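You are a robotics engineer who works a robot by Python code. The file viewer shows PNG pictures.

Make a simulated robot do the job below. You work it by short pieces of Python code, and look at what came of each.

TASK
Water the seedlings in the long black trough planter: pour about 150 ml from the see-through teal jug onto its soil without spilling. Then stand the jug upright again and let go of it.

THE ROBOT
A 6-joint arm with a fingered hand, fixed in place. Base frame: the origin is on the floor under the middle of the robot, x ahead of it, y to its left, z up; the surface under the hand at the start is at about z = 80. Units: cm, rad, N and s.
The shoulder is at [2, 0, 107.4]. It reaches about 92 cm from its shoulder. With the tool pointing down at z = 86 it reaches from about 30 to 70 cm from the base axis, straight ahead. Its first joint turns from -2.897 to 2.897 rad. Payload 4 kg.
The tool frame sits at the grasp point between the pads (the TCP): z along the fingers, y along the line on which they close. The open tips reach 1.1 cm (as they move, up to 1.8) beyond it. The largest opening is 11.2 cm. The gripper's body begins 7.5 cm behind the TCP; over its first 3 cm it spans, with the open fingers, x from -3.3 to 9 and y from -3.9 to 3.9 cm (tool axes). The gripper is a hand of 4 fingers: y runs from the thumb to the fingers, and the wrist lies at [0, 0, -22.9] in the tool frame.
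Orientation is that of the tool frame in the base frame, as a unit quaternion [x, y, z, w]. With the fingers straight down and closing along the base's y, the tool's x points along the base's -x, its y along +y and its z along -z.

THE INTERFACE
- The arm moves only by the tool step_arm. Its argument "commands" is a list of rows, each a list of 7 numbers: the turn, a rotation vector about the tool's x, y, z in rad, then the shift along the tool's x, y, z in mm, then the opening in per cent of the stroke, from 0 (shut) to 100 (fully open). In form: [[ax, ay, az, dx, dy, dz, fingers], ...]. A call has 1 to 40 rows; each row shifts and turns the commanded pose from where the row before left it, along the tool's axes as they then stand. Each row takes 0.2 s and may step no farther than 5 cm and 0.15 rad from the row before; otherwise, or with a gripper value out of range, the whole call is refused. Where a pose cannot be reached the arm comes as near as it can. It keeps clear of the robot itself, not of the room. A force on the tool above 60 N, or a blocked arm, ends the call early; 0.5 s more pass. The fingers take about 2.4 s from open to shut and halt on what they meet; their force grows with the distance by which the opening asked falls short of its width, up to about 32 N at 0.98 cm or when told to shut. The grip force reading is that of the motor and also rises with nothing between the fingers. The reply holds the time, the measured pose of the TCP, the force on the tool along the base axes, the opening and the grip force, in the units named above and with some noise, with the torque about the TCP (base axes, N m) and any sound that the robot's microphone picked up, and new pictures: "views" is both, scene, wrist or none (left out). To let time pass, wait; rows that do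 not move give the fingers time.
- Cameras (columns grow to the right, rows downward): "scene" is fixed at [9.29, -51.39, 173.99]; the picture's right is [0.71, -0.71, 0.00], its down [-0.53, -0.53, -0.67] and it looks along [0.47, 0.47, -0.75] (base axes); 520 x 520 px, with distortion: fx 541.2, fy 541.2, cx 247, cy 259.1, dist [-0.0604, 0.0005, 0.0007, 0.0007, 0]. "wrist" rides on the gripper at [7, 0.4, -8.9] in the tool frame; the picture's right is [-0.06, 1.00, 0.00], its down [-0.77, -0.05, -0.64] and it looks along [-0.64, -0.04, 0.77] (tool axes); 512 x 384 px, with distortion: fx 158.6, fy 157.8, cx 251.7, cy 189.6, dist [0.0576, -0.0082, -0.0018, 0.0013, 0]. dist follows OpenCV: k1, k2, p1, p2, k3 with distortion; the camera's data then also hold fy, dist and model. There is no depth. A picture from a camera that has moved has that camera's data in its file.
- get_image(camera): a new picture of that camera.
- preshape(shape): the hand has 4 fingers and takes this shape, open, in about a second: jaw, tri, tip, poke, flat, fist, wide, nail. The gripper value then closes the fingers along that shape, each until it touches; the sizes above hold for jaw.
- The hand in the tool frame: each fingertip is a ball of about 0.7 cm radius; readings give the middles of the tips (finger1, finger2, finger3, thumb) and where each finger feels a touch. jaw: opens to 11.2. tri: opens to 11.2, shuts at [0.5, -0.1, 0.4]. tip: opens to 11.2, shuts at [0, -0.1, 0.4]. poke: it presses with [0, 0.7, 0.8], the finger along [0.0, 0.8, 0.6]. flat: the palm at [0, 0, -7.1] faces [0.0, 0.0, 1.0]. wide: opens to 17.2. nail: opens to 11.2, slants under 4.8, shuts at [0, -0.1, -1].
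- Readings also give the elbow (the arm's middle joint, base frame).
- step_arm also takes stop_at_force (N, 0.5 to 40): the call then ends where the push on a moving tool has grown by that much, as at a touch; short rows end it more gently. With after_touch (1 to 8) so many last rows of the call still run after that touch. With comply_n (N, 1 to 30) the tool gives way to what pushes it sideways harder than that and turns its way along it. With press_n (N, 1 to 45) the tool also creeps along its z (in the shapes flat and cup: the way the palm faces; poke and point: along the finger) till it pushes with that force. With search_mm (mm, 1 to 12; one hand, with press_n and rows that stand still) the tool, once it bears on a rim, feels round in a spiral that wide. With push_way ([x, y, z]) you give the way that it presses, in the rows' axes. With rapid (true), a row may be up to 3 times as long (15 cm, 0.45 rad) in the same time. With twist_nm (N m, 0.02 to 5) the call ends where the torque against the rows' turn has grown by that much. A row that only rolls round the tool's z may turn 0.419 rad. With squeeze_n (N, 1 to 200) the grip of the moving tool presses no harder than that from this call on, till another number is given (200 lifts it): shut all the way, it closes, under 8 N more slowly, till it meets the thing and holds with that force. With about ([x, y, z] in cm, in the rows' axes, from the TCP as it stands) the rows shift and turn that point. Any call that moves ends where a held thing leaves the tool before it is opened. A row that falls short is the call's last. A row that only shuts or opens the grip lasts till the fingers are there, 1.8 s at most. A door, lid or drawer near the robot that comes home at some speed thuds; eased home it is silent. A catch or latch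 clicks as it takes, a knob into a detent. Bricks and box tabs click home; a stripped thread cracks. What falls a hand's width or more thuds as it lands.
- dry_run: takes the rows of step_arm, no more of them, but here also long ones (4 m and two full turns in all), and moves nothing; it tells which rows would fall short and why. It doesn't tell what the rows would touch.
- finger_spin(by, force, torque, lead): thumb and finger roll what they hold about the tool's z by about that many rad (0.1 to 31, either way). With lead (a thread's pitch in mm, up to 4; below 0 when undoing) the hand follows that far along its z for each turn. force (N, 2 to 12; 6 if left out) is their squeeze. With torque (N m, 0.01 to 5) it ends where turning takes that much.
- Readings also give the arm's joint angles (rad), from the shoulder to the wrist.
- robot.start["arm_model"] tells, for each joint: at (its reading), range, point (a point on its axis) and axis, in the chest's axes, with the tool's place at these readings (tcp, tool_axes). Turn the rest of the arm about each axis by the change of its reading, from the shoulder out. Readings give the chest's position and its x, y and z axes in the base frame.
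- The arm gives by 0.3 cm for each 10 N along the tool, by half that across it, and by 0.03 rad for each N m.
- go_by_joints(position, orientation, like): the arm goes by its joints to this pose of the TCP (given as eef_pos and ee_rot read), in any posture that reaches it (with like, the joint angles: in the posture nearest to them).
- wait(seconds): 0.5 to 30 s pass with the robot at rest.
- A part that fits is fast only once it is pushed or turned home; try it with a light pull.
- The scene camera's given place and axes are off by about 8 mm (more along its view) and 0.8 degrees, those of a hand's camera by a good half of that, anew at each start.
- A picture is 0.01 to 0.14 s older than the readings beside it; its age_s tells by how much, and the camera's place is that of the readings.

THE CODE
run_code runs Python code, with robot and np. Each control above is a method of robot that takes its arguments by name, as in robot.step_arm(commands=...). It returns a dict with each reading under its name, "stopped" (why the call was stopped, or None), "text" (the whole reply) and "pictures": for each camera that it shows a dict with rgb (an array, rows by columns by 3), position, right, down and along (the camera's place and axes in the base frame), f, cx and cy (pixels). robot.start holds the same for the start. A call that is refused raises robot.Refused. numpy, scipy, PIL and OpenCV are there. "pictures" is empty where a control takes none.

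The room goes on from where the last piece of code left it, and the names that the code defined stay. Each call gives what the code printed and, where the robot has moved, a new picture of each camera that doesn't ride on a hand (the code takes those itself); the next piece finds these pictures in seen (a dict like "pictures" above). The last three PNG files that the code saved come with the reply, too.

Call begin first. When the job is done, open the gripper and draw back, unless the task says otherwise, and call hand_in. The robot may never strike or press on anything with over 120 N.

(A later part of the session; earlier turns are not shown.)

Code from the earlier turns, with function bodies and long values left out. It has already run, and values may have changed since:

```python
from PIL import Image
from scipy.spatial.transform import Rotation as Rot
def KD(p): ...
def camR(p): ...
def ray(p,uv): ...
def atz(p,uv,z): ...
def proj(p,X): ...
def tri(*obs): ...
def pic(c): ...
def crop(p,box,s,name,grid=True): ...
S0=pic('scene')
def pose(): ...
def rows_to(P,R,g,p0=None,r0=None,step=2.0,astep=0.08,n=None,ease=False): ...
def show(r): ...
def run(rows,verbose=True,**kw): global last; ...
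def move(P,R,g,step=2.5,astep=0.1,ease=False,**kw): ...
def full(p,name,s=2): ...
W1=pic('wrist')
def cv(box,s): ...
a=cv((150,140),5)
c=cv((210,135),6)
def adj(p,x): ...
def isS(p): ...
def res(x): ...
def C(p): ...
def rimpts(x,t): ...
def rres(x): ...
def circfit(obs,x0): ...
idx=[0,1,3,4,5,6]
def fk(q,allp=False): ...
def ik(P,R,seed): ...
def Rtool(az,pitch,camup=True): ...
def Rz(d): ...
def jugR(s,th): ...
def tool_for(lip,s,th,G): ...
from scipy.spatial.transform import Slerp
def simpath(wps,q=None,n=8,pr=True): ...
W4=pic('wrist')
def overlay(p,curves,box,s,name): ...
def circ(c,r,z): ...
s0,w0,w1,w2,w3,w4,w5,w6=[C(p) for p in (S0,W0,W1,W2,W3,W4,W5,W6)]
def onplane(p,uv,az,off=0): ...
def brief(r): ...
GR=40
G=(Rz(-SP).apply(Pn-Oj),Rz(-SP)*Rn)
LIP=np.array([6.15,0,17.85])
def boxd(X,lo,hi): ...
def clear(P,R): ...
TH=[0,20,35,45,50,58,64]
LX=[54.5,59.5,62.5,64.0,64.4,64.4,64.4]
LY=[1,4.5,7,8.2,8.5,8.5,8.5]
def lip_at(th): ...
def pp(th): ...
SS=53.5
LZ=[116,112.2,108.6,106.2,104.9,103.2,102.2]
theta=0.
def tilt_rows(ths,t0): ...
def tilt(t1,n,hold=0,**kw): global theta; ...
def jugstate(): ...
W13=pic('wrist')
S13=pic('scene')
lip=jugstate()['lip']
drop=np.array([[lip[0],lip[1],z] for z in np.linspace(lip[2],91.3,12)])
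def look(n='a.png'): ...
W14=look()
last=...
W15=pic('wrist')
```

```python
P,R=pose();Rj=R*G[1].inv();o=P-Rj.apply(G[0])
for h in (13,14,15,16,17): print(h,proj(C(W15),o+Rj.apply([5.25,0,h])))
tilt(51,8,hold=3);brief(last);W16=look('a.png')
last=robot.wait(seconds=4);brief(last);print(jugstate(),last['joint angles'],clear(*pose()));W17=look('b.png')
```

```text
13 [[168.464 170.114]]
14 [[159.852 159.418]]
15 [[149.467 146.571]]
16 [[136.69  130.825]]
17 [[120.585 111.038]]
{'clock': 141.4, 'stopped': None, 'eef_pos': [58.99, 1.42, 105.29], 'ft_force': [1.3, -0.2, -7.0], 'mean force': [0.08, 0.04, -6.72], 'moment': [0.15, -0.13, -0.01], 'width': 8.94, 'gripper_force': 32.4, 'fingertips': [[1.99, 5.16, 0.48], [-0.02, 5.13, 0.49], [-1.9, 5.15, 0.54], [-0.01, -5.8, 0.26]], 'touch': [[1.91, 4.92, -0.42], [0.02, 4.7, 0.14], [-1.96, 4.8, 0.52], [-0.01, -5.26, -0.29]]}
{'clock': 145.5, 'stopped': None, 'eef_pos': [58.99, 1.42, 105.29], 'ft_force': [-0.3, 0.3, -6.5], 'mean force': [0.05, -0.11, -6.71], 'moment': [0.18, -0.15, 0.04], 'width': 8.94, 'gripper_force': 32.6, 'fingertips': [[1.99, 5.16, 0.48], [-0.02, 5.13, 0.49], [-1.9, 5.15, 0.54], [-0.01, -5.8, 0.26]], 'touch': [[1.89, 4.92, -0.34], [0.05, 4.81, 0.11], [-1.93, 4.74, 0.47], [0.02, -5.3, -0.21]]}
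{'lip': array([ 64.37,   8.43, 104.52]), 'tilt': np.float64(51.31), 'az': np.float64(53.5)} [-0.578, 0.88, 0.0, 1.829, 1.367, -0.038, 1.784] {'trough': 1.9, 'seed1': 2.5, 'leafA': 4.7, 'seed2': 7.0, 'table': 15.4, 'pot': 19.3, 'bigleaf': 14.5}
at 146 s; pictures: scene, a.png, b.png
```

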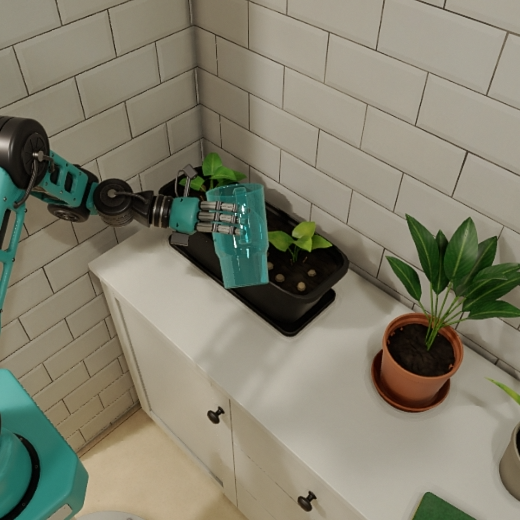

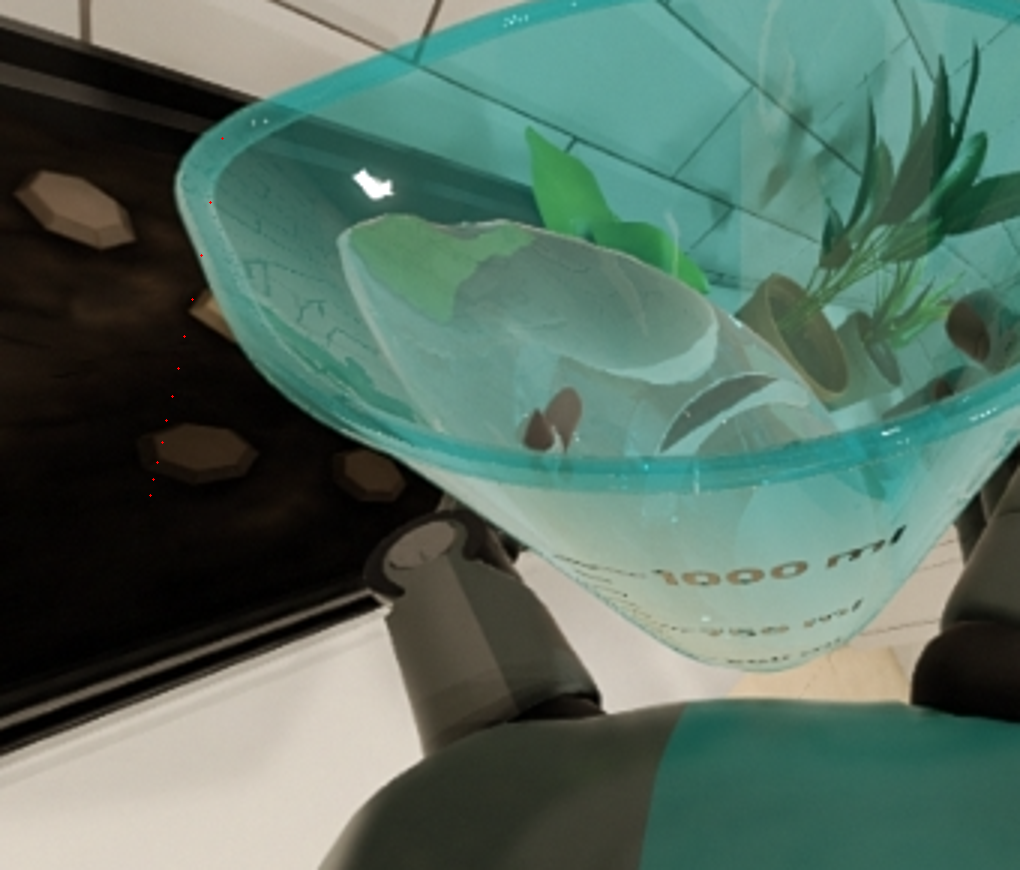

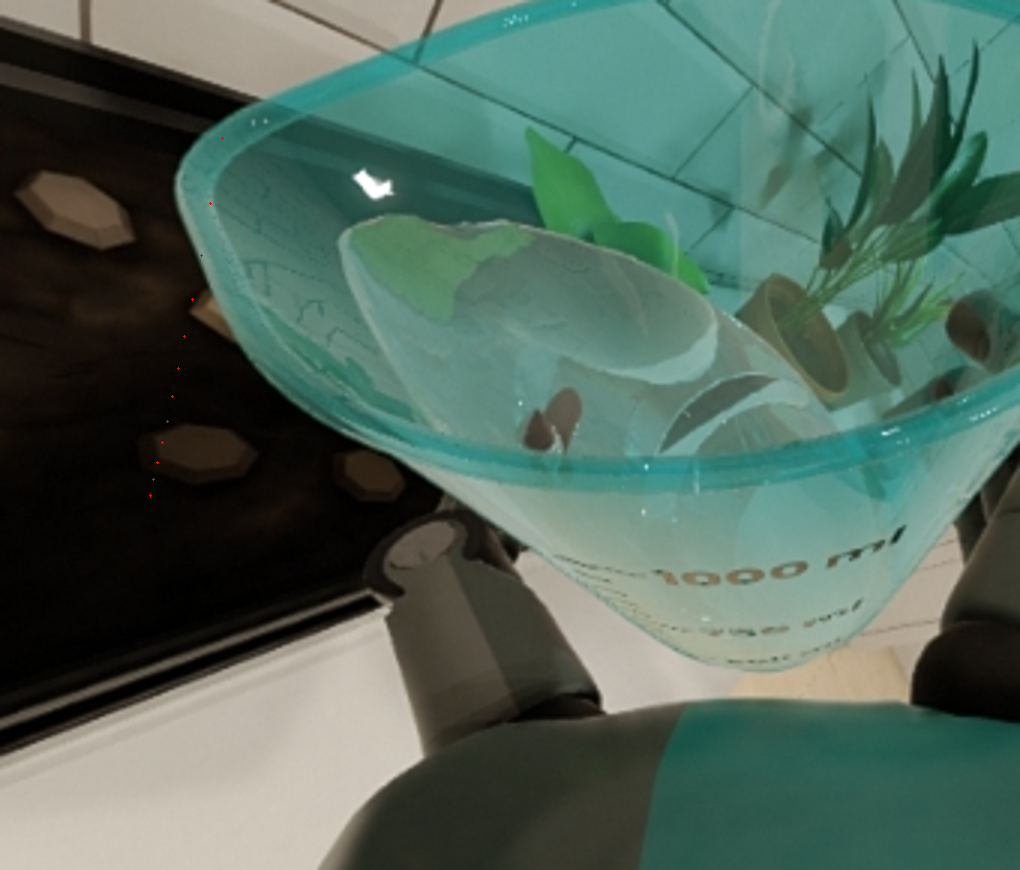

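```python
tilt(55.5,6);brief(last);W18=look('a.png');S18=pic('scene')
last=robot.wait(seconds=1);brief(last);W19=look('b.png')
last=robot.wait(seconds=3);brief(last)
last=robot.wait(seconds=6);brief(last);print(jugstate(),last['joint angles'],clear(*pose()));W20=look('c.png')
```

```text
{'clock': 146.8, 'stopped': None, 'eef_pos': [59.01, 1.34, 105.0], 'ft_force': [0.3, 0.1, -7.6], 'mean force': None, 'moment': [0.19, -0.15, 0.0], 'width': 8.93, 'gripper_force': 32.1, 'fingertips': [[1.99, 5.16, 0.48], [-0.02, 5.13, 0.49], [-1.9, 5.15, 0.54], [-0.01, -5.8, 0.26]], 'touch': [[1.93, 4.89, -0.38], [0.0, 4.82, 0.15], [-1.87, 4.73, 0.49], [-0.08, -5.28, -0.29]]}
{'clock': 148.6, 'stopped': None, 'eef_pos': [59.01, 1.34, 105.02], 'ft_force': [0.7, 0.3, -5.7], 'mean force': [-0.27, -0.03, -6.94], 'moment': [0.16, -0.14, 0.0], 'width': 8.93, 'gripper_force': 31.8, 'fingertips': [[1.99, 5.16, 0.48], [-0.02, 5.13, 0.49], [-1.9, 5.15, 0.54], [-0.01, -5.8, 0.26]], 'touch': [[1.89, 4.9, -0.43], [0.09, 4.8, 0.11], [-1.96, 4.68, 0.52], [-0.01, -5.33, -0.33]]}
{'clock': 152.3, 'stopped': None, 'eef_pos': [59.01, 1.34, 105.02], 'ft_force': [0.5, 0.6, -7.5], 'mean force': [-0.05, -0.02, -6.58], 'moment': [0.16, -0.13, 0.02], 'width': 8.93, 'gripper_force': 31.7, 'fingertips': [[1.99, 5.16, 0.48], [-0.02, 5.13, 0.49], [-1.9, 5.15, 0.54], [-0.01, -5.8, 0.26]], 'touch': [[1.91, 4.89, -0.4], [-0.04, 4.73, 0.11], [-1.89, 4.73, 0.45], [-0.07, -5.35, -0.32]]}
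{'clock': 158.4, 'stopped': None, 'eef_pos': [59.01, 1.34, 105.02], 'ft_force': [1.0, 0.5, -6.4], 'mean force': [-0.02, -0.01, -6.55], 'moment': [0.16, -0.1, 0.01], 'width': 8.93, 'gripper_force': 32.2, 'fingertips': [[1.99, 5.16, 0.48], [-0.02, 5.13, 0.49], [-1.9, 5.15, 0.54], [-0.01, -5.8, 0.26]], 'touch': [[1.84, 4.9, -0.43], [0.01, 4.88, 0.08], [-1.9, 4.69, 0.53], [0.0, -5.29, -0.3]]}
{'lip': array([ 64.35,   8.28, 103.61]), 'tilt': np.float64(55.43), 'az': np.float64(53.4)} [-0.583, 0.901, 0.0, 1.817, 1.389, -0.035, 1.726] {'trough': 2.3, 'seed1': 2.4, 'leafA': 4.5, 'seed2': 6.7, 'table': 15.6, 'pot': 19.0, 'bigleaf': 14.3}
at 159 s; pictures: scene, a.png, b.png, c.png
```

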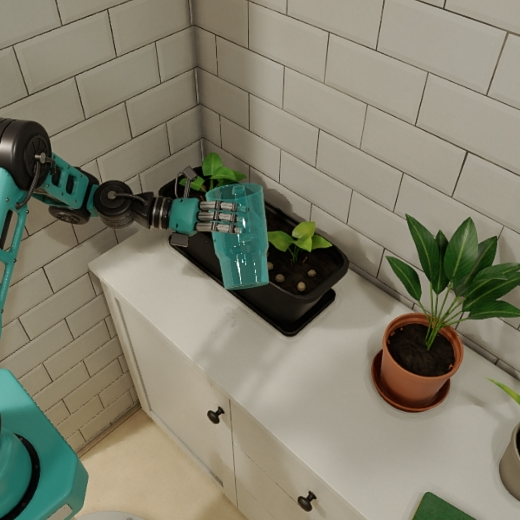

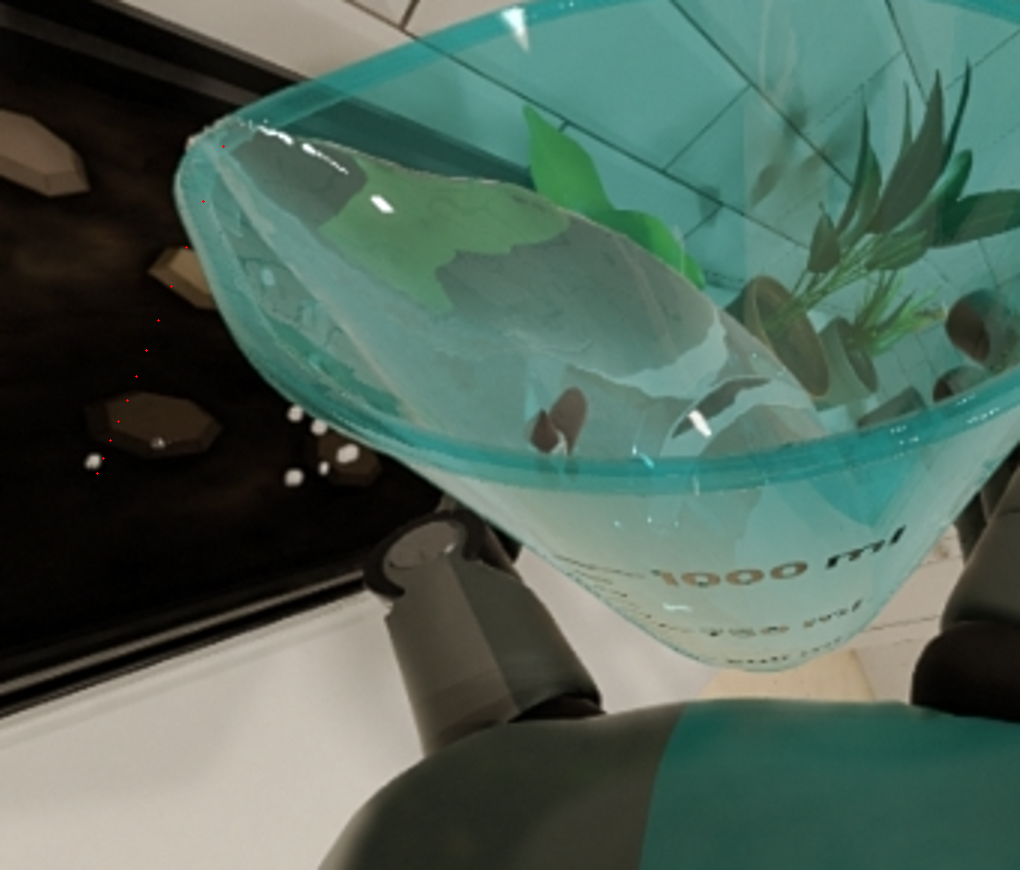

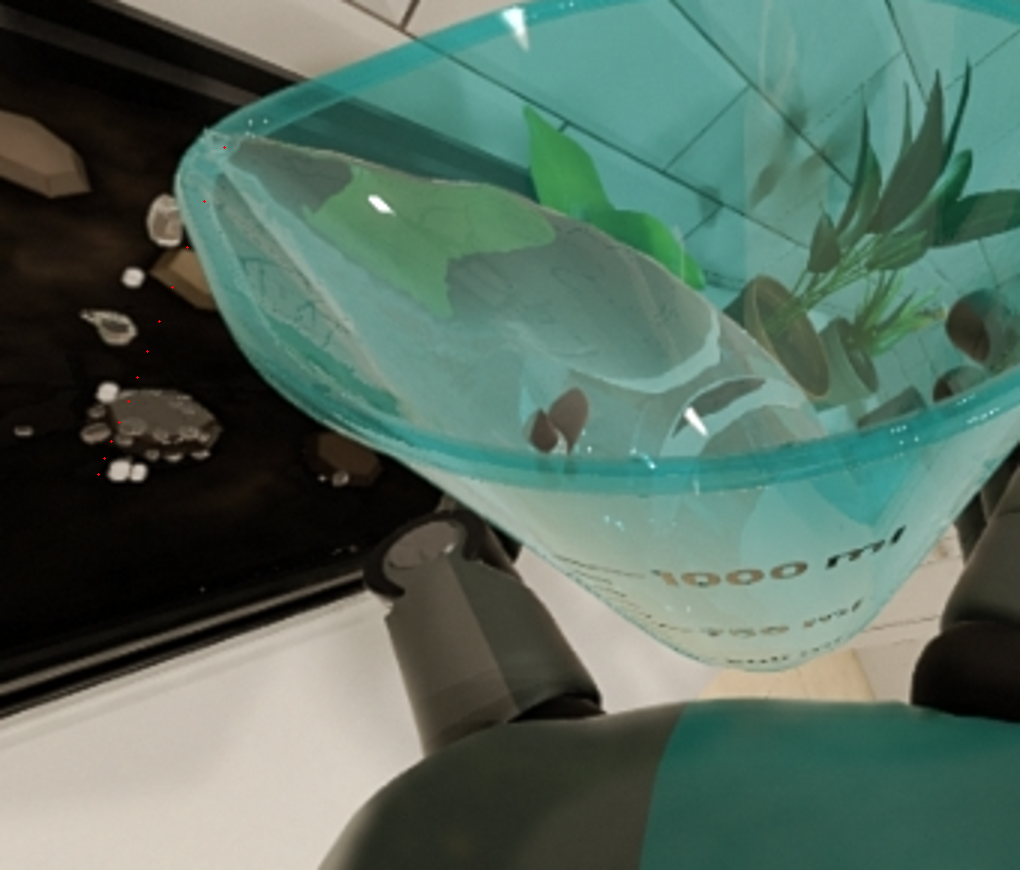

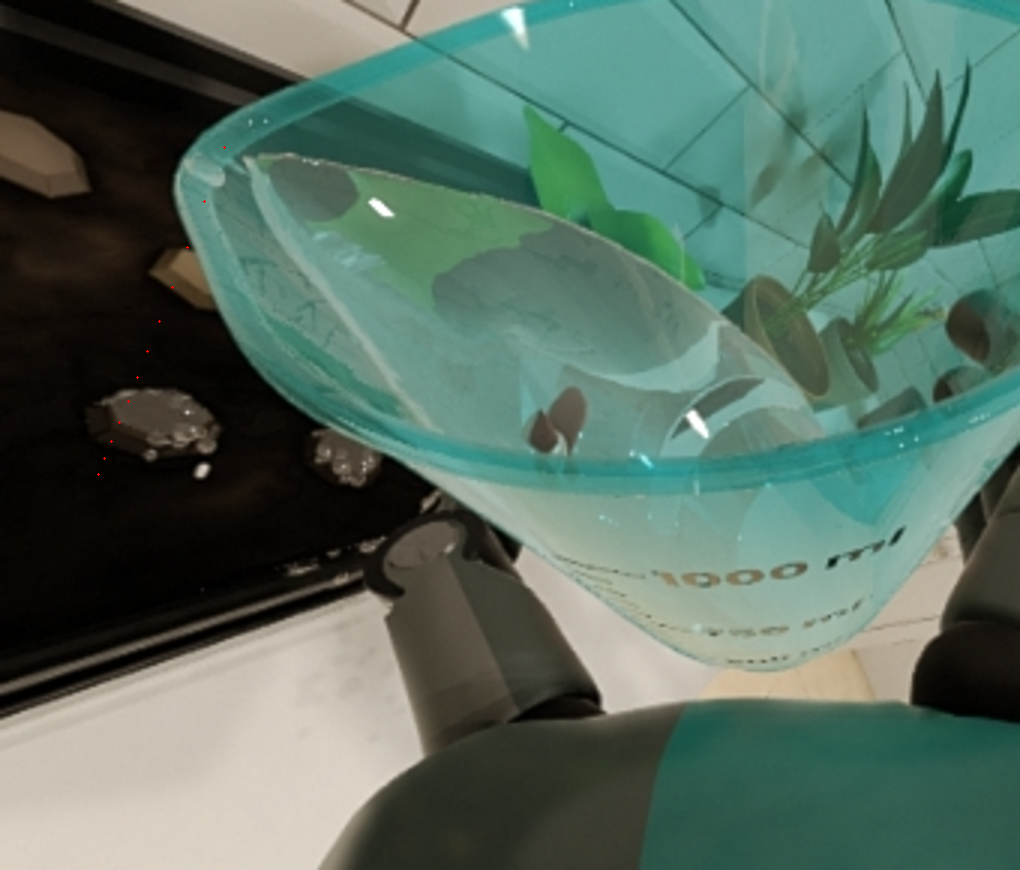

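```python
tilt(48,5);last=robot.wait(seconds=2);brief(last)
W21=pic('wrist');S21=pic('scene')
crop(W20,(60,170,200,310),7,'a.png');crop(W21,(60,170,200,310),7,'b.png');crop(S21,(150,190,310,350),6,'c.png')
```

```text
{'clock': 166.3, 'stopped': None, 'eef_pos': [58.67, 1.22, 105.56], 'ft_force': [0.4, 0.8, -6.7], 'mean force': [0.08, -0.19, -6.75], 'moment': [0.18, -0.09, 0.01], 'width': 8.93, 'gripper_force': 31.9, 'fingertips': [[1.99, 5.16, 0.48], [-0.02, 5.13, 0.49], [-1.9, 5.15, 0.54], [-0.01, -5.8, 0.26]], 'touch': [[1.93, 4.93, -0.34], [-0.02, 4.85, 0.07], [-1.93, 4.71, 0.49], [-0.09, -5.29, -0.3]]}
at 166 s; pictures: scene, a.png, b.png, c.png
```

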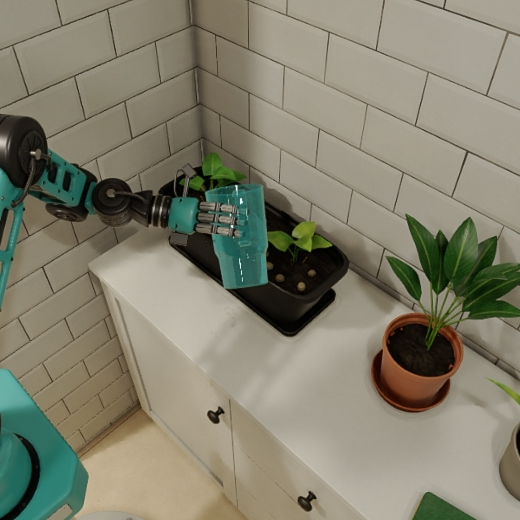

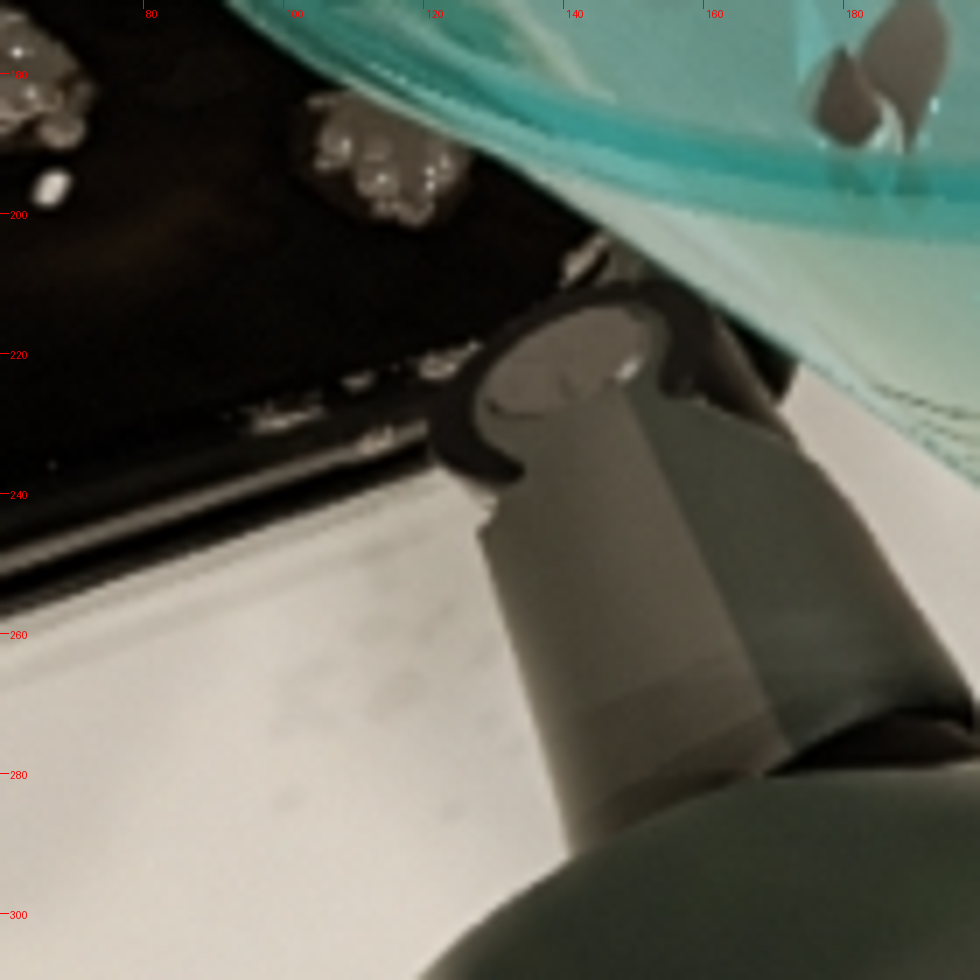

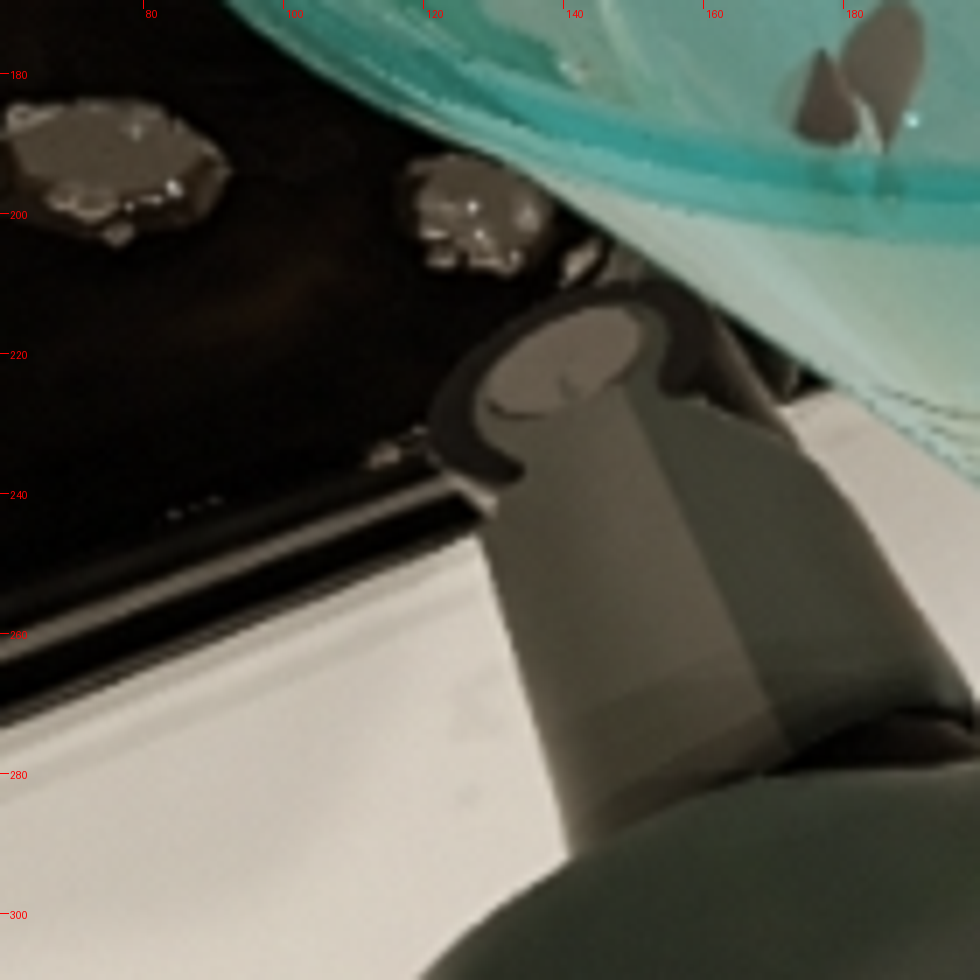

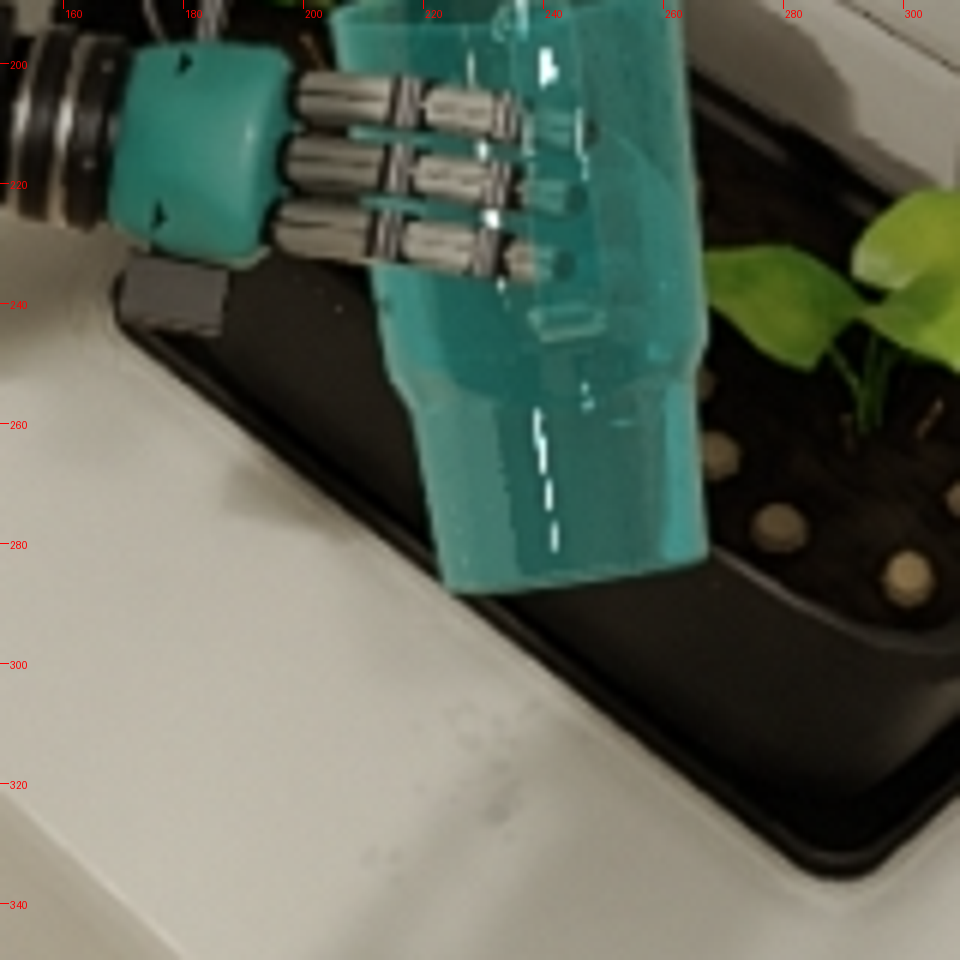

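```python
cc=cv((150,190),6)
for u in [(497,812),(470,720),(375,857),(525,712)]: print(atz(s0,cc(*u),79.7))
crop(W4,(0,65,130,195),8,'a.png');crop(W1,(225,180,305,240),12,'b.png');crop(S0,(255,210,345,275),11,'c.png')
```

```text
[54.638 -0.42  79.7  ]
[56.767  3.197 79.7  ]
[50.287  1.236 79.7  ]
[58.425  2.038 79.7  ]
at 166 s; pictures: a.png, b.png, c.png
```

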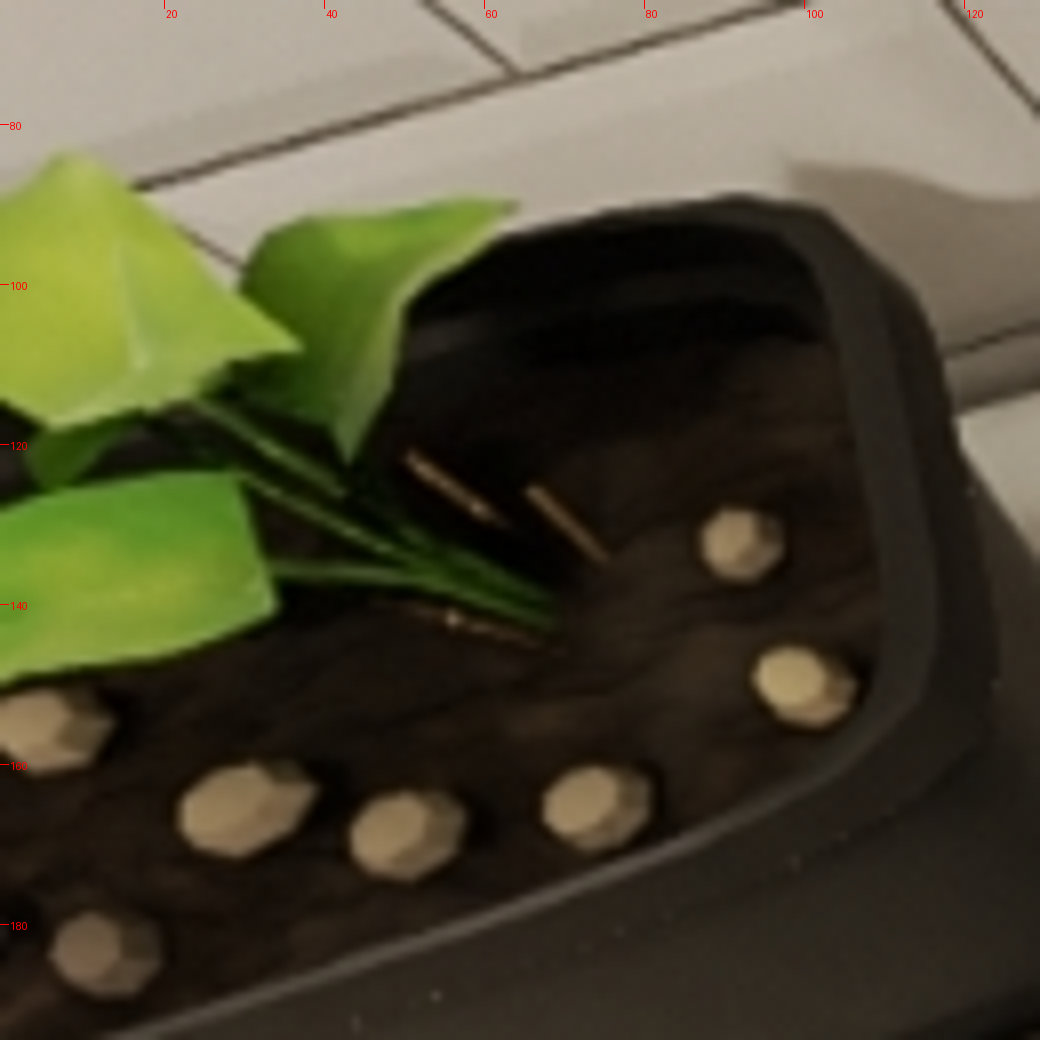

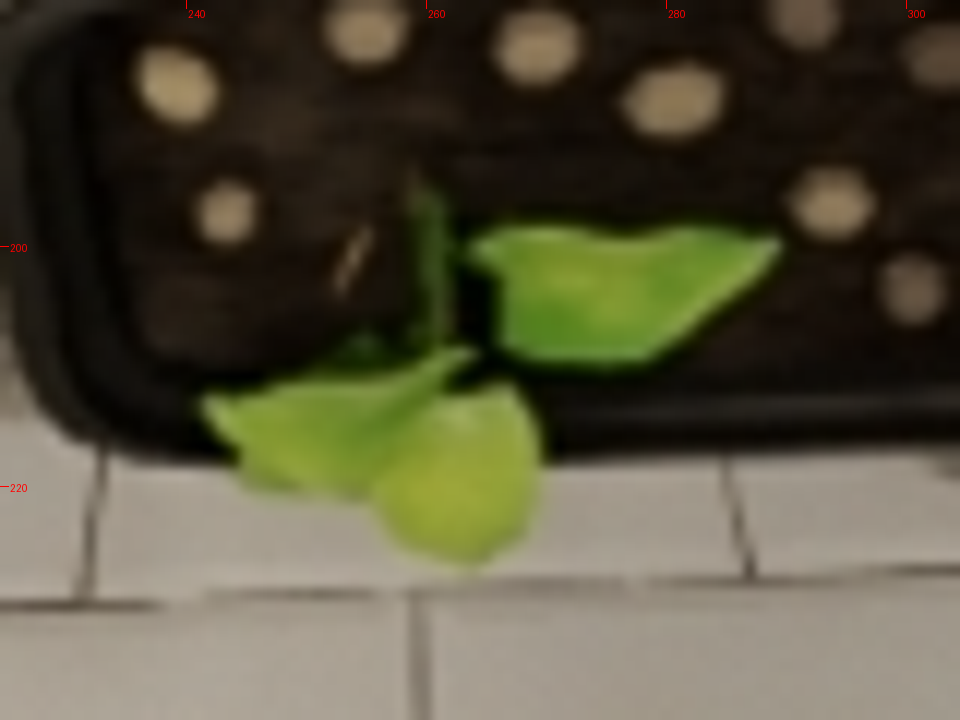

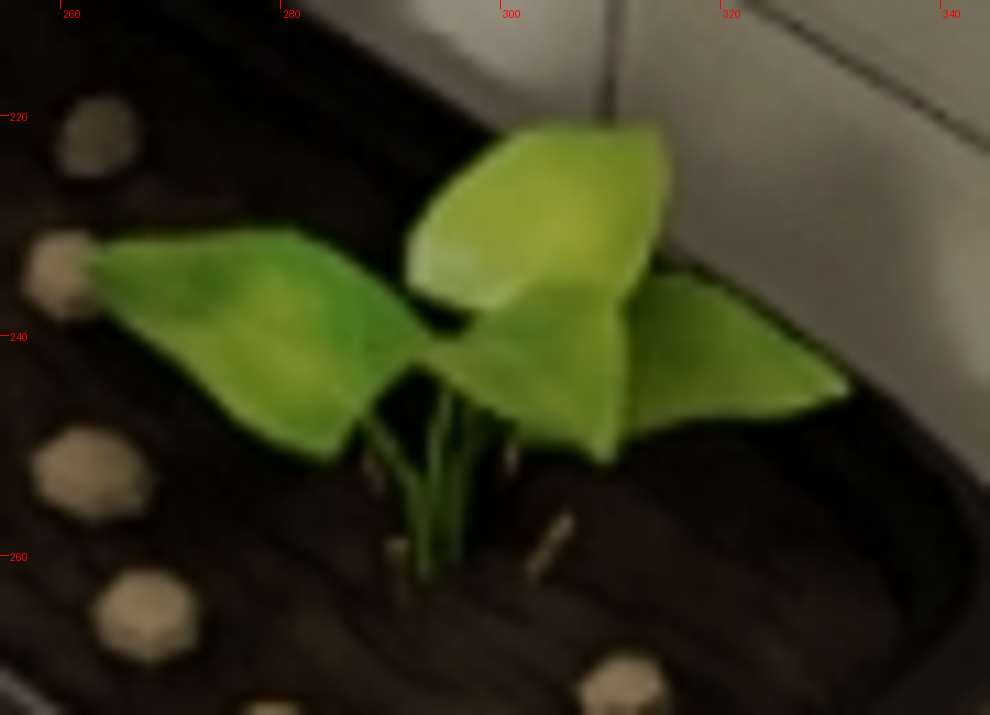

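```python
g4=cv((0,65),8);g1=cv((225,180),12);gs=cv((255,210),11)
L={}
L['Dtip']=tri((s0,gs(608,463)),(w1,g1(200,400)),(w4,g4(302,348)))
L['Dbase']=tri((s0,gs(425,350)),(w1,g1(475,352)),(w4,g4(60,425)))
L['Dtop']=tri((s0,gs(620,295)),(w1,g1(245,485)))
L['Etop']=tri((s0,gs(655,128)),(w1,g1(470,570)),(w4,g4(72,152)))
L['Ctip']=tri((s0,gs(850,390)),(w4,g4(520,203)))
L['Abase']=tri((s0,gs(335,455)),(w1,g1(470,245)),(w4,g4(280,605)))
L['Aback']=tri((s0,gs(430,345)),(w1,g1(505,355)),(w4,g4(238,478)))
L['Aback2']=tri((s0,gs(295,232)),(w1,g1(650,360)))
for k,v in L.items(): print(k,v)
for z in (94,95): print(z,atz(w4,g4(500,915),z),atz(s0,a(600,715),z),'| end',atz(w4,g4(885,560),z),atz(s0,a(880,712),z),atz(w1,c(108,340),z))
```

```text
Dtip (array([67.352, -9.184, 99.393]), [0.1, 0.08, 0.1])
Dbase (array([68.733, -3.587, 97.629]), [0.35, 0.39, 0.51])
Dtop (array([ 68.406,  -8.135, 101.462]), [0.44, 0.44])
Etop (array([75.491, -3.582, 98.025]), [0.14, 0.1, 0.12])
Ctip (array([74.823, -8.973, 95.556]), [0.05, 0.05])
Abase (array([67.232, -3.26 , 95.242]), [0.12, 0.09, 0.09])
Aback (array([70.658, -2.548, 95.251]), [0.16, 0.26, 0.15])
Aback2 (array([70.232,  0.675, 96.245]), [0.08, 0.08])
94 [59.983 -5.469 94.   ] [59.832 -5.898 94.   ] | end [ 65.242 -13.545  94.   ] [ 67.532 -13.474  94.   ] [ 64.598 -12.866  94.   ]
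95 [59.188 -6.597 95.   ] [59.213 -6.45  95.   ] | end [ 64.219 -14.322  95.   ] [ 66.817 -13.932  95.   ] [ 63.74  -12.607  95.   ]
at 166 s; pictures: none, as the robot has not moved
```

```python
hh=np.arange(0.35,17.85,0.05);rr=np.interp(hh,[0.3,4.8,5.5,9,10.6,14,17.85],[3.75,4.05,4.75,4.8,4.87,4.98,5.05])
def Vol(th,rl=6.0):
    x=np.clip((rl-(17.85-hh)/np.tan(np.radians(th)))/rr,-1,1)
    return float(np.sum(rr**2*(np.arccos(x)-x*np.sqrt(1-x*x)))*0.05)
print([(t,round(Vol(t)),round(Vol(t,5.3))) for t in range(50,66)])
obs={'trough':([58.8,-15.8,79],[76.5,31,94.6]),'leafD':([67,-9.6,96],[71,-5.5,101.3]),'leafD2':([67.5,-6,90],[76,-2,99]),'leafA':([66.8,-3.5,90],[71,4,96.8]),'seed2':([69,14.5,90],[78,29,101]),'seed2b':([64,21,90],[78,29,98]),'pot':([59.5,-44,79],[77,-27,94]),'bigleaf':([64,-50,94],[85,-21,125])}
old=dict(SS=SS,TH=TH,LX=LX,LY=LY,LZ=LZ)
Pc,Rc=pp(theta)
SS=75.;TH=[44,48,54,62,66];LX=[68.8]*5;LY=[8.8]*5;LZ=[110.8,109.8,108.0,105.7,104.6]
q=np.array(last['joint angles'])
for th in (44,48,54,58,62,65):
    P,R=pp(th);q,e=ik(P,R,q);print(th,P.round(1),q[idx].round(2),round(e,2),clear(P,R))
P48,R48=pp(48)
wps=[(Pc+[0.5,0.5,4.5],Rc),(P48,R48)]
simpath(wps,n=3)
p0,r0=wps[0]
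for s_ in np.linspace(0,1,5): print(clear(p0+(P48-p0)*s_,Slerp([0,1],Rot.concatenate([r0,R48]))(s_)))
```

```text
[(50, 640, 703), (51, 622, 686), (52, 603, 669), (53, 584, 651), (54, 565, 633), (55, 545, 615), (56, 525, 596), (57, 504, 577), (58, 482, 557), (59, 459, 536), (60, 436, 515), (61, 411, 493), (62, 386, 469), (63, 360, 445), (64, 335, 420), (65, 309, 394)]
44 [ 66.4   0.3 110.4] [-0.37  0.68  1.88  0.95 -0.45  1.55] 0.0 {'trough': 4.9, 'leafD': 0.0, 'leafD2': 1.0, 'leafA': 3.3, 'seed2': 10.3, 'seed2b': 16.1, 'pot': 19.7, 'bigleaf': 10.7}
48 [ 66.4   0.3 110.1] [-0.38  0.7   1.88  0.99 -0.46  1.52] 0.0 {'trough': 4.9, 'leafD': 0.0, 'leafD2': 1.2, 'leafA': 3.7, 'seed2': 10.3, 'seed2b': 15.6, 'pot': 19.5, 'bigleaf': 10.3}
54 [ 66.4   0.4 109.2] [-0.39  0.74  1.87  1.05 -0.47  1.47] 0.0 {'trough': 4.7, 'leafD': 0.0, 'leafD2': 1.5, 'leafA': 4.0, 'seed2': 9.0, 'seed2b': 14.8, 'pot': 19.2, 'bigleaf': 9.9}
58 [ 66.4   0.5 108.6] [-0.4   0.77  1.86  1.08 -0.48  1.44] 0.0 {'trough': 4.7, 'leafD': 0.0, 'leafD2': 1.7, 'leafA': 4.1, 'seed2': 8.2, 'seed2b': 14.3, 'pot': 19.0, 'bigleaf': 9.8}
62 [ 66.4   0.6 108.1] [-0.41  0.8   1.86  1.12 -0.48  1.4 ] 0.0 {'trough': 4.7, 'leafD': 0.0, 'leafD2': 1.8, 'leafA': 4.2, 'seed2': 7.4, 'seed2b': 13.9, 'pot': 18.9, 'bigleaf': 9.8}
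65 [ 66.5   0.7 107.7] [-0.42  0.82  1.85  1.15 -0.49  1.38] 0.0 {'trough': 4.8, 'leafD': 0.0, 'leafD2': 1.8, 'leafA': 4.1, 'seed2': 6.9, 'seed2b': 13.6, 'pot': 18.9, 'bigleaf': 9.8}
[-0.58  0.83  1.84  1.35 -0.03  1.79] 0.0 elbow [ 28.  17. 131.] w [ 39.  24. 113.] [ 44.  19. 111.]
[-0.58  0.8   1.82  1.35 -0.02  1.75] 0.0 elbow [ 28.  17. 132.] w [ 40.  25. 114.] [ 44.  19. 113.]
[-0.58  0.78  1.79  1.35 -0.01  1.7 ] 0.0 elbow [ 27.  16. 133.] w [ 40.  25. 116.] [ 45.  19. 114.]
--
[-0.53  0.75  1.84  1.25 -0.16  1.68] 0.0 elbow [ 27.  15. 133.] w [ 40.  22. 116.] [ 45.  16. 114.]
[-0.46  0.72  1.87  1.13 -0.31  1.62] 0.0 elbow [ 28.  13. 134.] w [ 41.  19. 117.] [ 46.  14. 114.]
[-0.38  0.7   1.88  0.99 -0.46  1.52] 0.0 elbow [ 28.  10. 135.] w [ 42.  16. 118.] [ 46.  11. 114.]
--
{'trough': 5.6, 'leafD': 7.0, 'leafD2': 8.0, 'leafA': 8.9, 'seed2': 11.4, 'seed2b': 14.8, 'pot': 21.4, 'bigleaf': 14.9}
{'trough': 5.0, 'leafD': 5.3, 'leafD2': 6.4, 'leafA': 7.6, 'seed2': 10.9, 'seed2b': 14.8, 'pot': 20.7, 'bigleaf': 13.2}
{'trough': 5.0, 'leafD': 3.4, 'leafD2': 4.9, 'leafA': 5.9, 'seed2': 10.6, 'seed2b': 15.0, 'pot': 20.3, 'bigleaf': 11.8}
{'trough': 5.0, 'leafD': 1.3, 'leafD2': 2.9, 'leafA': 4.6, 'seed2': 10.3, 'seed2b': 15.2, 'pot': 19.9, 'bigleaf': 10.9}
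{'trough': 4.9, 'leafD': 0.0, 'leafD2': 1.2, 'leafA': 3.7, 'seed2': 10.3, 'seed2b': 15.6, 'pot': 19.5, 'bigleaf': 10.3}
at 166 s; pictures: none, as the robot has not moved
```

```python
for s_,lx,ly in [(75,68.8,8.8),(75,68.8,10.5),(70,69,10),(72,68.5,10.5),(75,67,10),(80,66,10),(85,65,11),(80,65,12)]:
    out=[]
    for th in (48,54,58,62):
        for z in np.arange(101,115,0.25):
            c_=clear(*tool_for([lx,ly,z],s_,th,G))
            if min(c_.values())>=1.2: out.append(float(z));break
    u=np.array([np.cos(np.radians(s_)),np.sin(np.radians(s_))])
    print(s_,lx,ly,out,'base edge',(np.array([lx,ly])-15.6*u).round(1),'drip',(np.array([lx,ly])-19.5*u).round(1))
```

```text
75 68.8 8.8 [112.5, 110.75, 109.5, 108.25] base edge [64.8 -6.3] drip [ 63.8 -10. ]
75 68.8 10.5 [112.0, 110.75, 109.5, 108.25] base edge [64.8 -4.6] drip [63.8 -8.3]
70 69 10 [111.75, 109.75, 108.25, 107.0] base edge [63.7 -4.7] drip [62.3 -8.3]
72 68.5 10.5 [111.75, 109.75, 108.5, 107.0] base edge [63.7 -4.3] drip [62.5 -8. ]
75 67 10 [111.0, 108.75, 107.5, 106.25] base edge [63.  -5.1] drip [62.  -8.8]
80 66 10 [111.5, 109.75, 108.25, 107.0] base edge [63.3 -5.4] drip [62.6 -9.2]
85 65 11 [111.5, 110.0, 109.0, 107.75] base edge [63.6 -4.5] drip [63.3 -8.4]
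80 65 12 [108.75, 107.25, 105.75, 104.75] base edge [62.3 -3.4] drip [61.6 -7.2]
at 166 s; pictures: none, as the robot has not moved
```

```python
SS=74.;TH=[40,44,48,54,58,62,66];LX=[68.9]*7;LY=[9.2]*7;LZ=[114,113.2,112.3,110.6,109.3,108.0,106.9]
for th in (44,48,54,58,62,65): print(th,clear(*pp(th)))
P48,R48=pp(48)
Pm=Pc+[0.8,0.5,5.5]
run(rows_to(Pm,Rc,GR,Pc,Rc,step=0.7,ease=True),verbose=False)
run(rows_to(P48,R48,GR,Pm,Rc,step=0.7,astep=0.025,ease=True),verbose=False)
last=robot.wait(seconds=20);brief(last);F3=np.array(last['mean force']);print(jugstate(),last['joint angles'])
def arcs():
    lip=jugstate()['lip'];u=np.array([np.cos(np.radians(SS)),np.sin(np.radians(SS)),0]);t=np.linspace(0,np.sqrt(2*(lip[2]-91.3)/981),14)
    return [lip+np.outer(t,u)*v-np.outer(t**2,[0,0,490.5]) for v in (0,25)]
W22=pic('wrist');S22=pic('scene')
overlay(W22,arcs(),(0,0,512,384),2,'a.png');overlay(S22,arcs(),(150,130,360,340),5,'b.png')
```

```text
44 {'trough': 7.3, 'leafD': 1.1, 'leafD2': 3.3, 'leafA': 5.4, 'seed2': 11.3, 'seed2b': 17.3, 'pot': 21.4, 'bigleaf': 11.1}
48 {'trough': 7.4, 'leafD': 1.2, 'leafD2': 3.5, 'leafA': 5.7, 'seed2': 11.2, 'seed2b': 16.9, 'pot': 21.3, 'bigleaf': 10.8}
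54 {'trough': 7.3, 'leafD': 1.2, 'leafD2': 3.6, 'leafA': 6.0, 'seed2': 10.9, 'seed2b': 16.0, 'pot': 20.9, 'bigleaf': 10.4}
58 {'trough': 7.1, 'leafD': 1.2, 'leafD2': 3.6, 'leafA': 6.1, 'seed2': 9.8, 'seed2b': 15.3, 'pot': 20.7, 'bigleaf': 10.3}
62 {'trough': 7.0, 'leafD': 1.2, 'leafD2': 3.7, 'leafA': 6.1, 'seed2': 8.8, 'seed2b': 14.6, 'pot': 20.4, 'bigleaf': 10.2}
65 {'trough': 7.1, 'leafD': 1.3, 'leafD2': 3.8, 'leafA': 6.2, 'seed2': 8.1, 'seed2b': 14.2, 'pot': 20.3, 'bigleaf': 10.2}
{'clock': 194.1, 'stopped': None, 'eef_pos': [66.36, 0.72, 112.4], 'ft_force': [0.1, 0.3, -5.9], 'mean force': [0.03, -0.01, -6.49], 'moment': [0.18, -0.06, 0.01], 'width': 8.91, 'gripper_force': 31.8, 'fingertips': [[1.99, 5.16, 0.48], [-0.02, 5.13, 0.49], [-1.9, 5.15, 0.54], [-0.01, -5.8, 0.26]], 'touch': [[1.9, 4.87, -0.35], [-0.05, 4.79, 0.09], [-1.94, 4.63, 0.45], [0.05, -5.26, -0.23]]}
{'lip': array([ 68.92,   9.2 , 112.13]), 'tilt': np.float64(48.04), 'az': np.float64(74.2)} [-0.394, 0.66, 0.0, 1.852, 0.986, -0.403, 1.468]
at 194 s; pictures: scene, a.png, b.png
```

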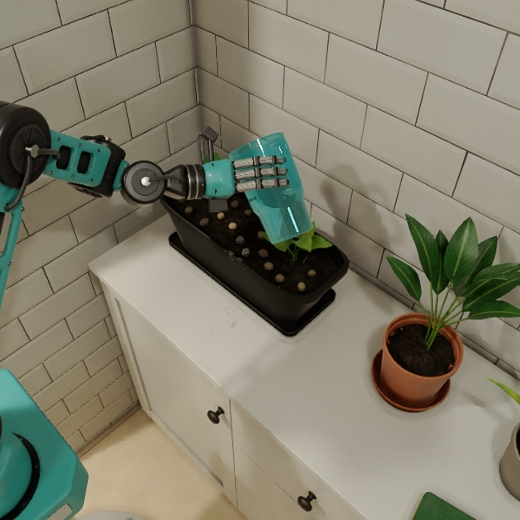

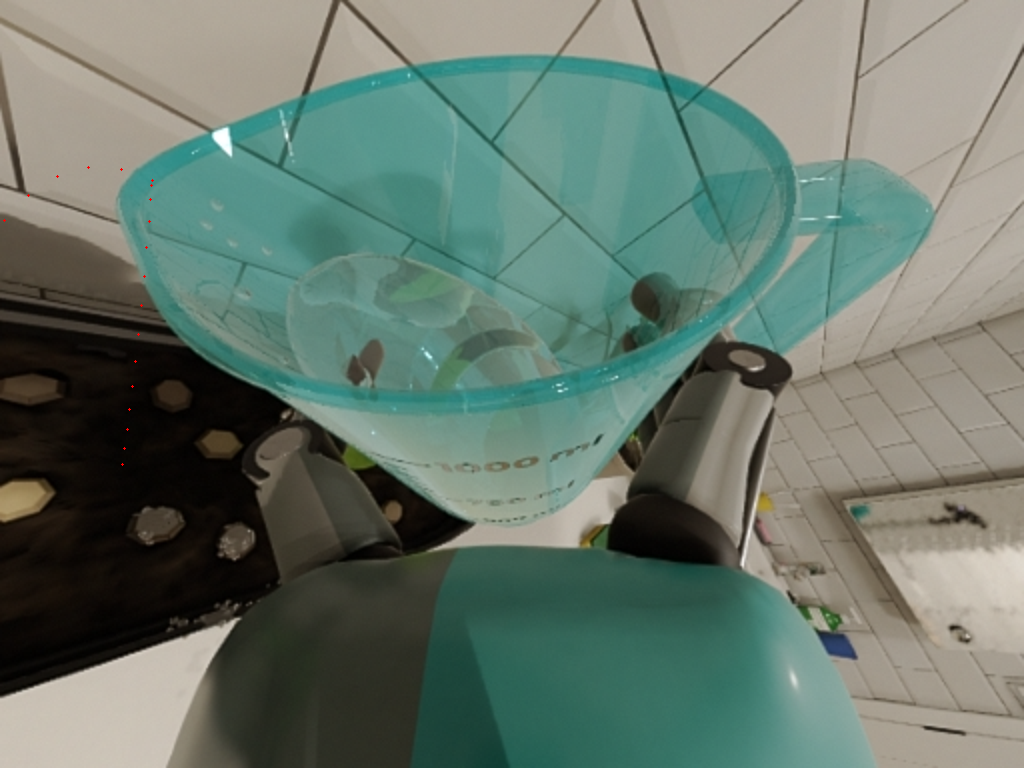

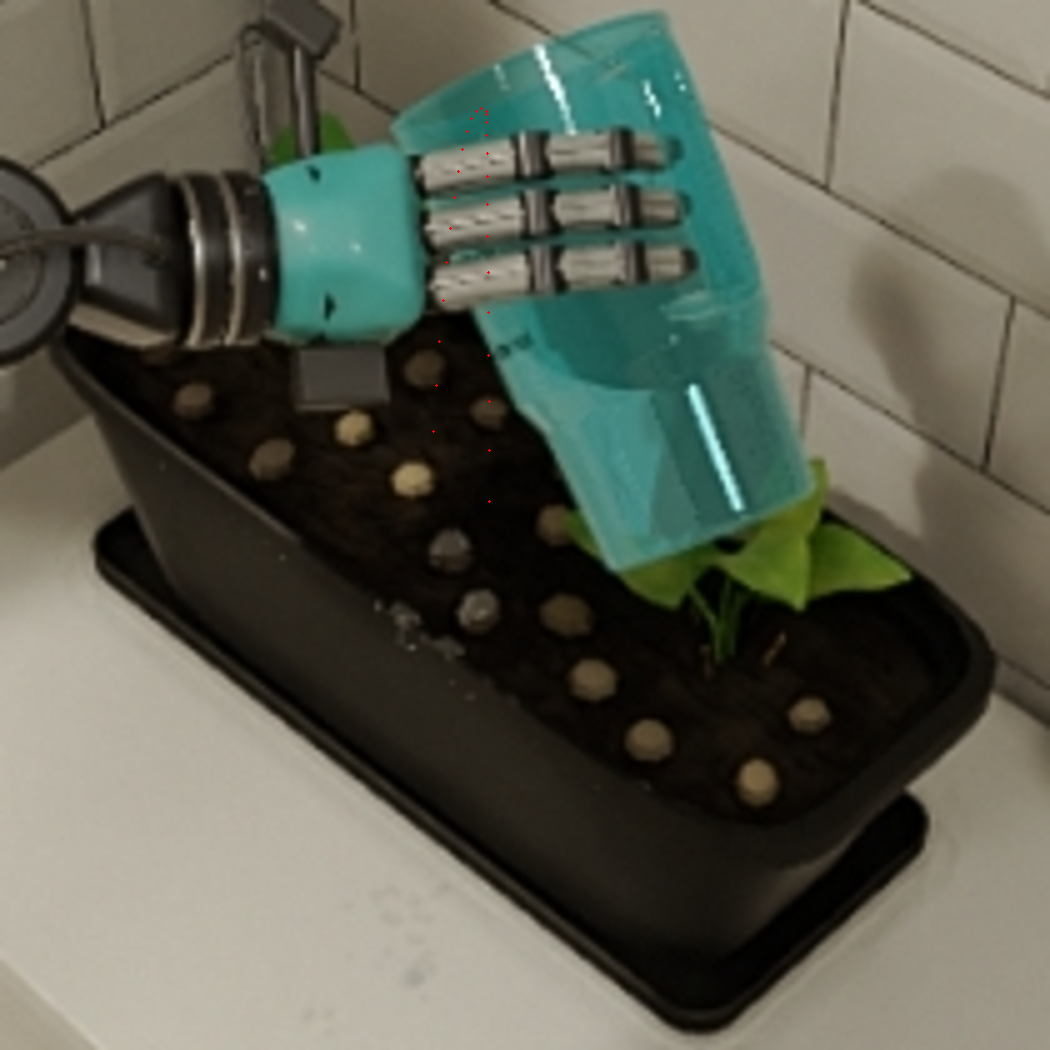

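```python
log=[]
def rec(tag): log.append((tag,last['clock'],last.get('mean force'),last['ft_force'][2],last['stopped']))
tilt(52,6)
rec('52')
ths=[53.5,55.5,57.3,58.4,59.2,60,60.7,61.3,61.8,62.2,62.4]
run(tilt_rows(ths,theta),verbose=False);theta=ths[-1];rec('62.4');t_full=last['clock']
Wa=pic('wrist');Sa=pic('scene')
last=robot.step_arm(commands=[[0,0,0,0,0,0,GR]]*7);rec('hold')
Wb=pic('wrist')
ths=[61,58,55,52,50,49]
run(tilt_rows(ths,theta),verbose=False);theta=ths[-1];rec('back')
Wc=pic('wrist')
last=robot.wait(seconds=3)
last=robot.wait(seconds=20);brief(last);F4=np.array(last['mean force'])
for l in log: print(l)
print('poured ml',(F4[2]+6.73)/9.81*1000)
full(Wa,'a.png',2);full(Wb,'b.png',2)
im=Image.new('RGB',(1260,630));
for i,S in enumerate((Sa,pic('scene'))): im.paste(Image.fromarray(S['rgb']).crop((150,140,360,350)).resize((630,630),Image.BICUBIC),(630*i,0))
im.save('c.png')
```

```text
{'clock': 224.8, 'stopped': None, 'eef_pos': [66.32, 0.72, 112.38], 'ft_force': [-0.3, -0.1, -5.7], 'mean force': [-0.05, 0.04, -5.54], 'moment': [0.21, -0.04, 0.0], 'width': 8.88, 'gripper_force': 32.4, 'fingertips': [[1.99, 5.16, 0.48], [-0.02, 5.13, 0.49], [-1.9, 5.15, 0.54], [-0.01, -5.8, 0.26]], 'touch': [[1.85, 4.87, -0.42], [0.02, 4.82, 0.11], [-1.9, 4.73, 0.45], [0.0, -5.26, -0.19]]}
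('52', 195.5, None, -6.3, None)
('62.4', 197.9, None, -6.3, None)
('hold', 199.8, [-0.25, 0.0, -5.57], -5.4, None)
('back', 201.5, None, -5.3, None)
poured ml 121.30479102956171
at 225 s; pictures: scene, a.png, b.png, c.png
```

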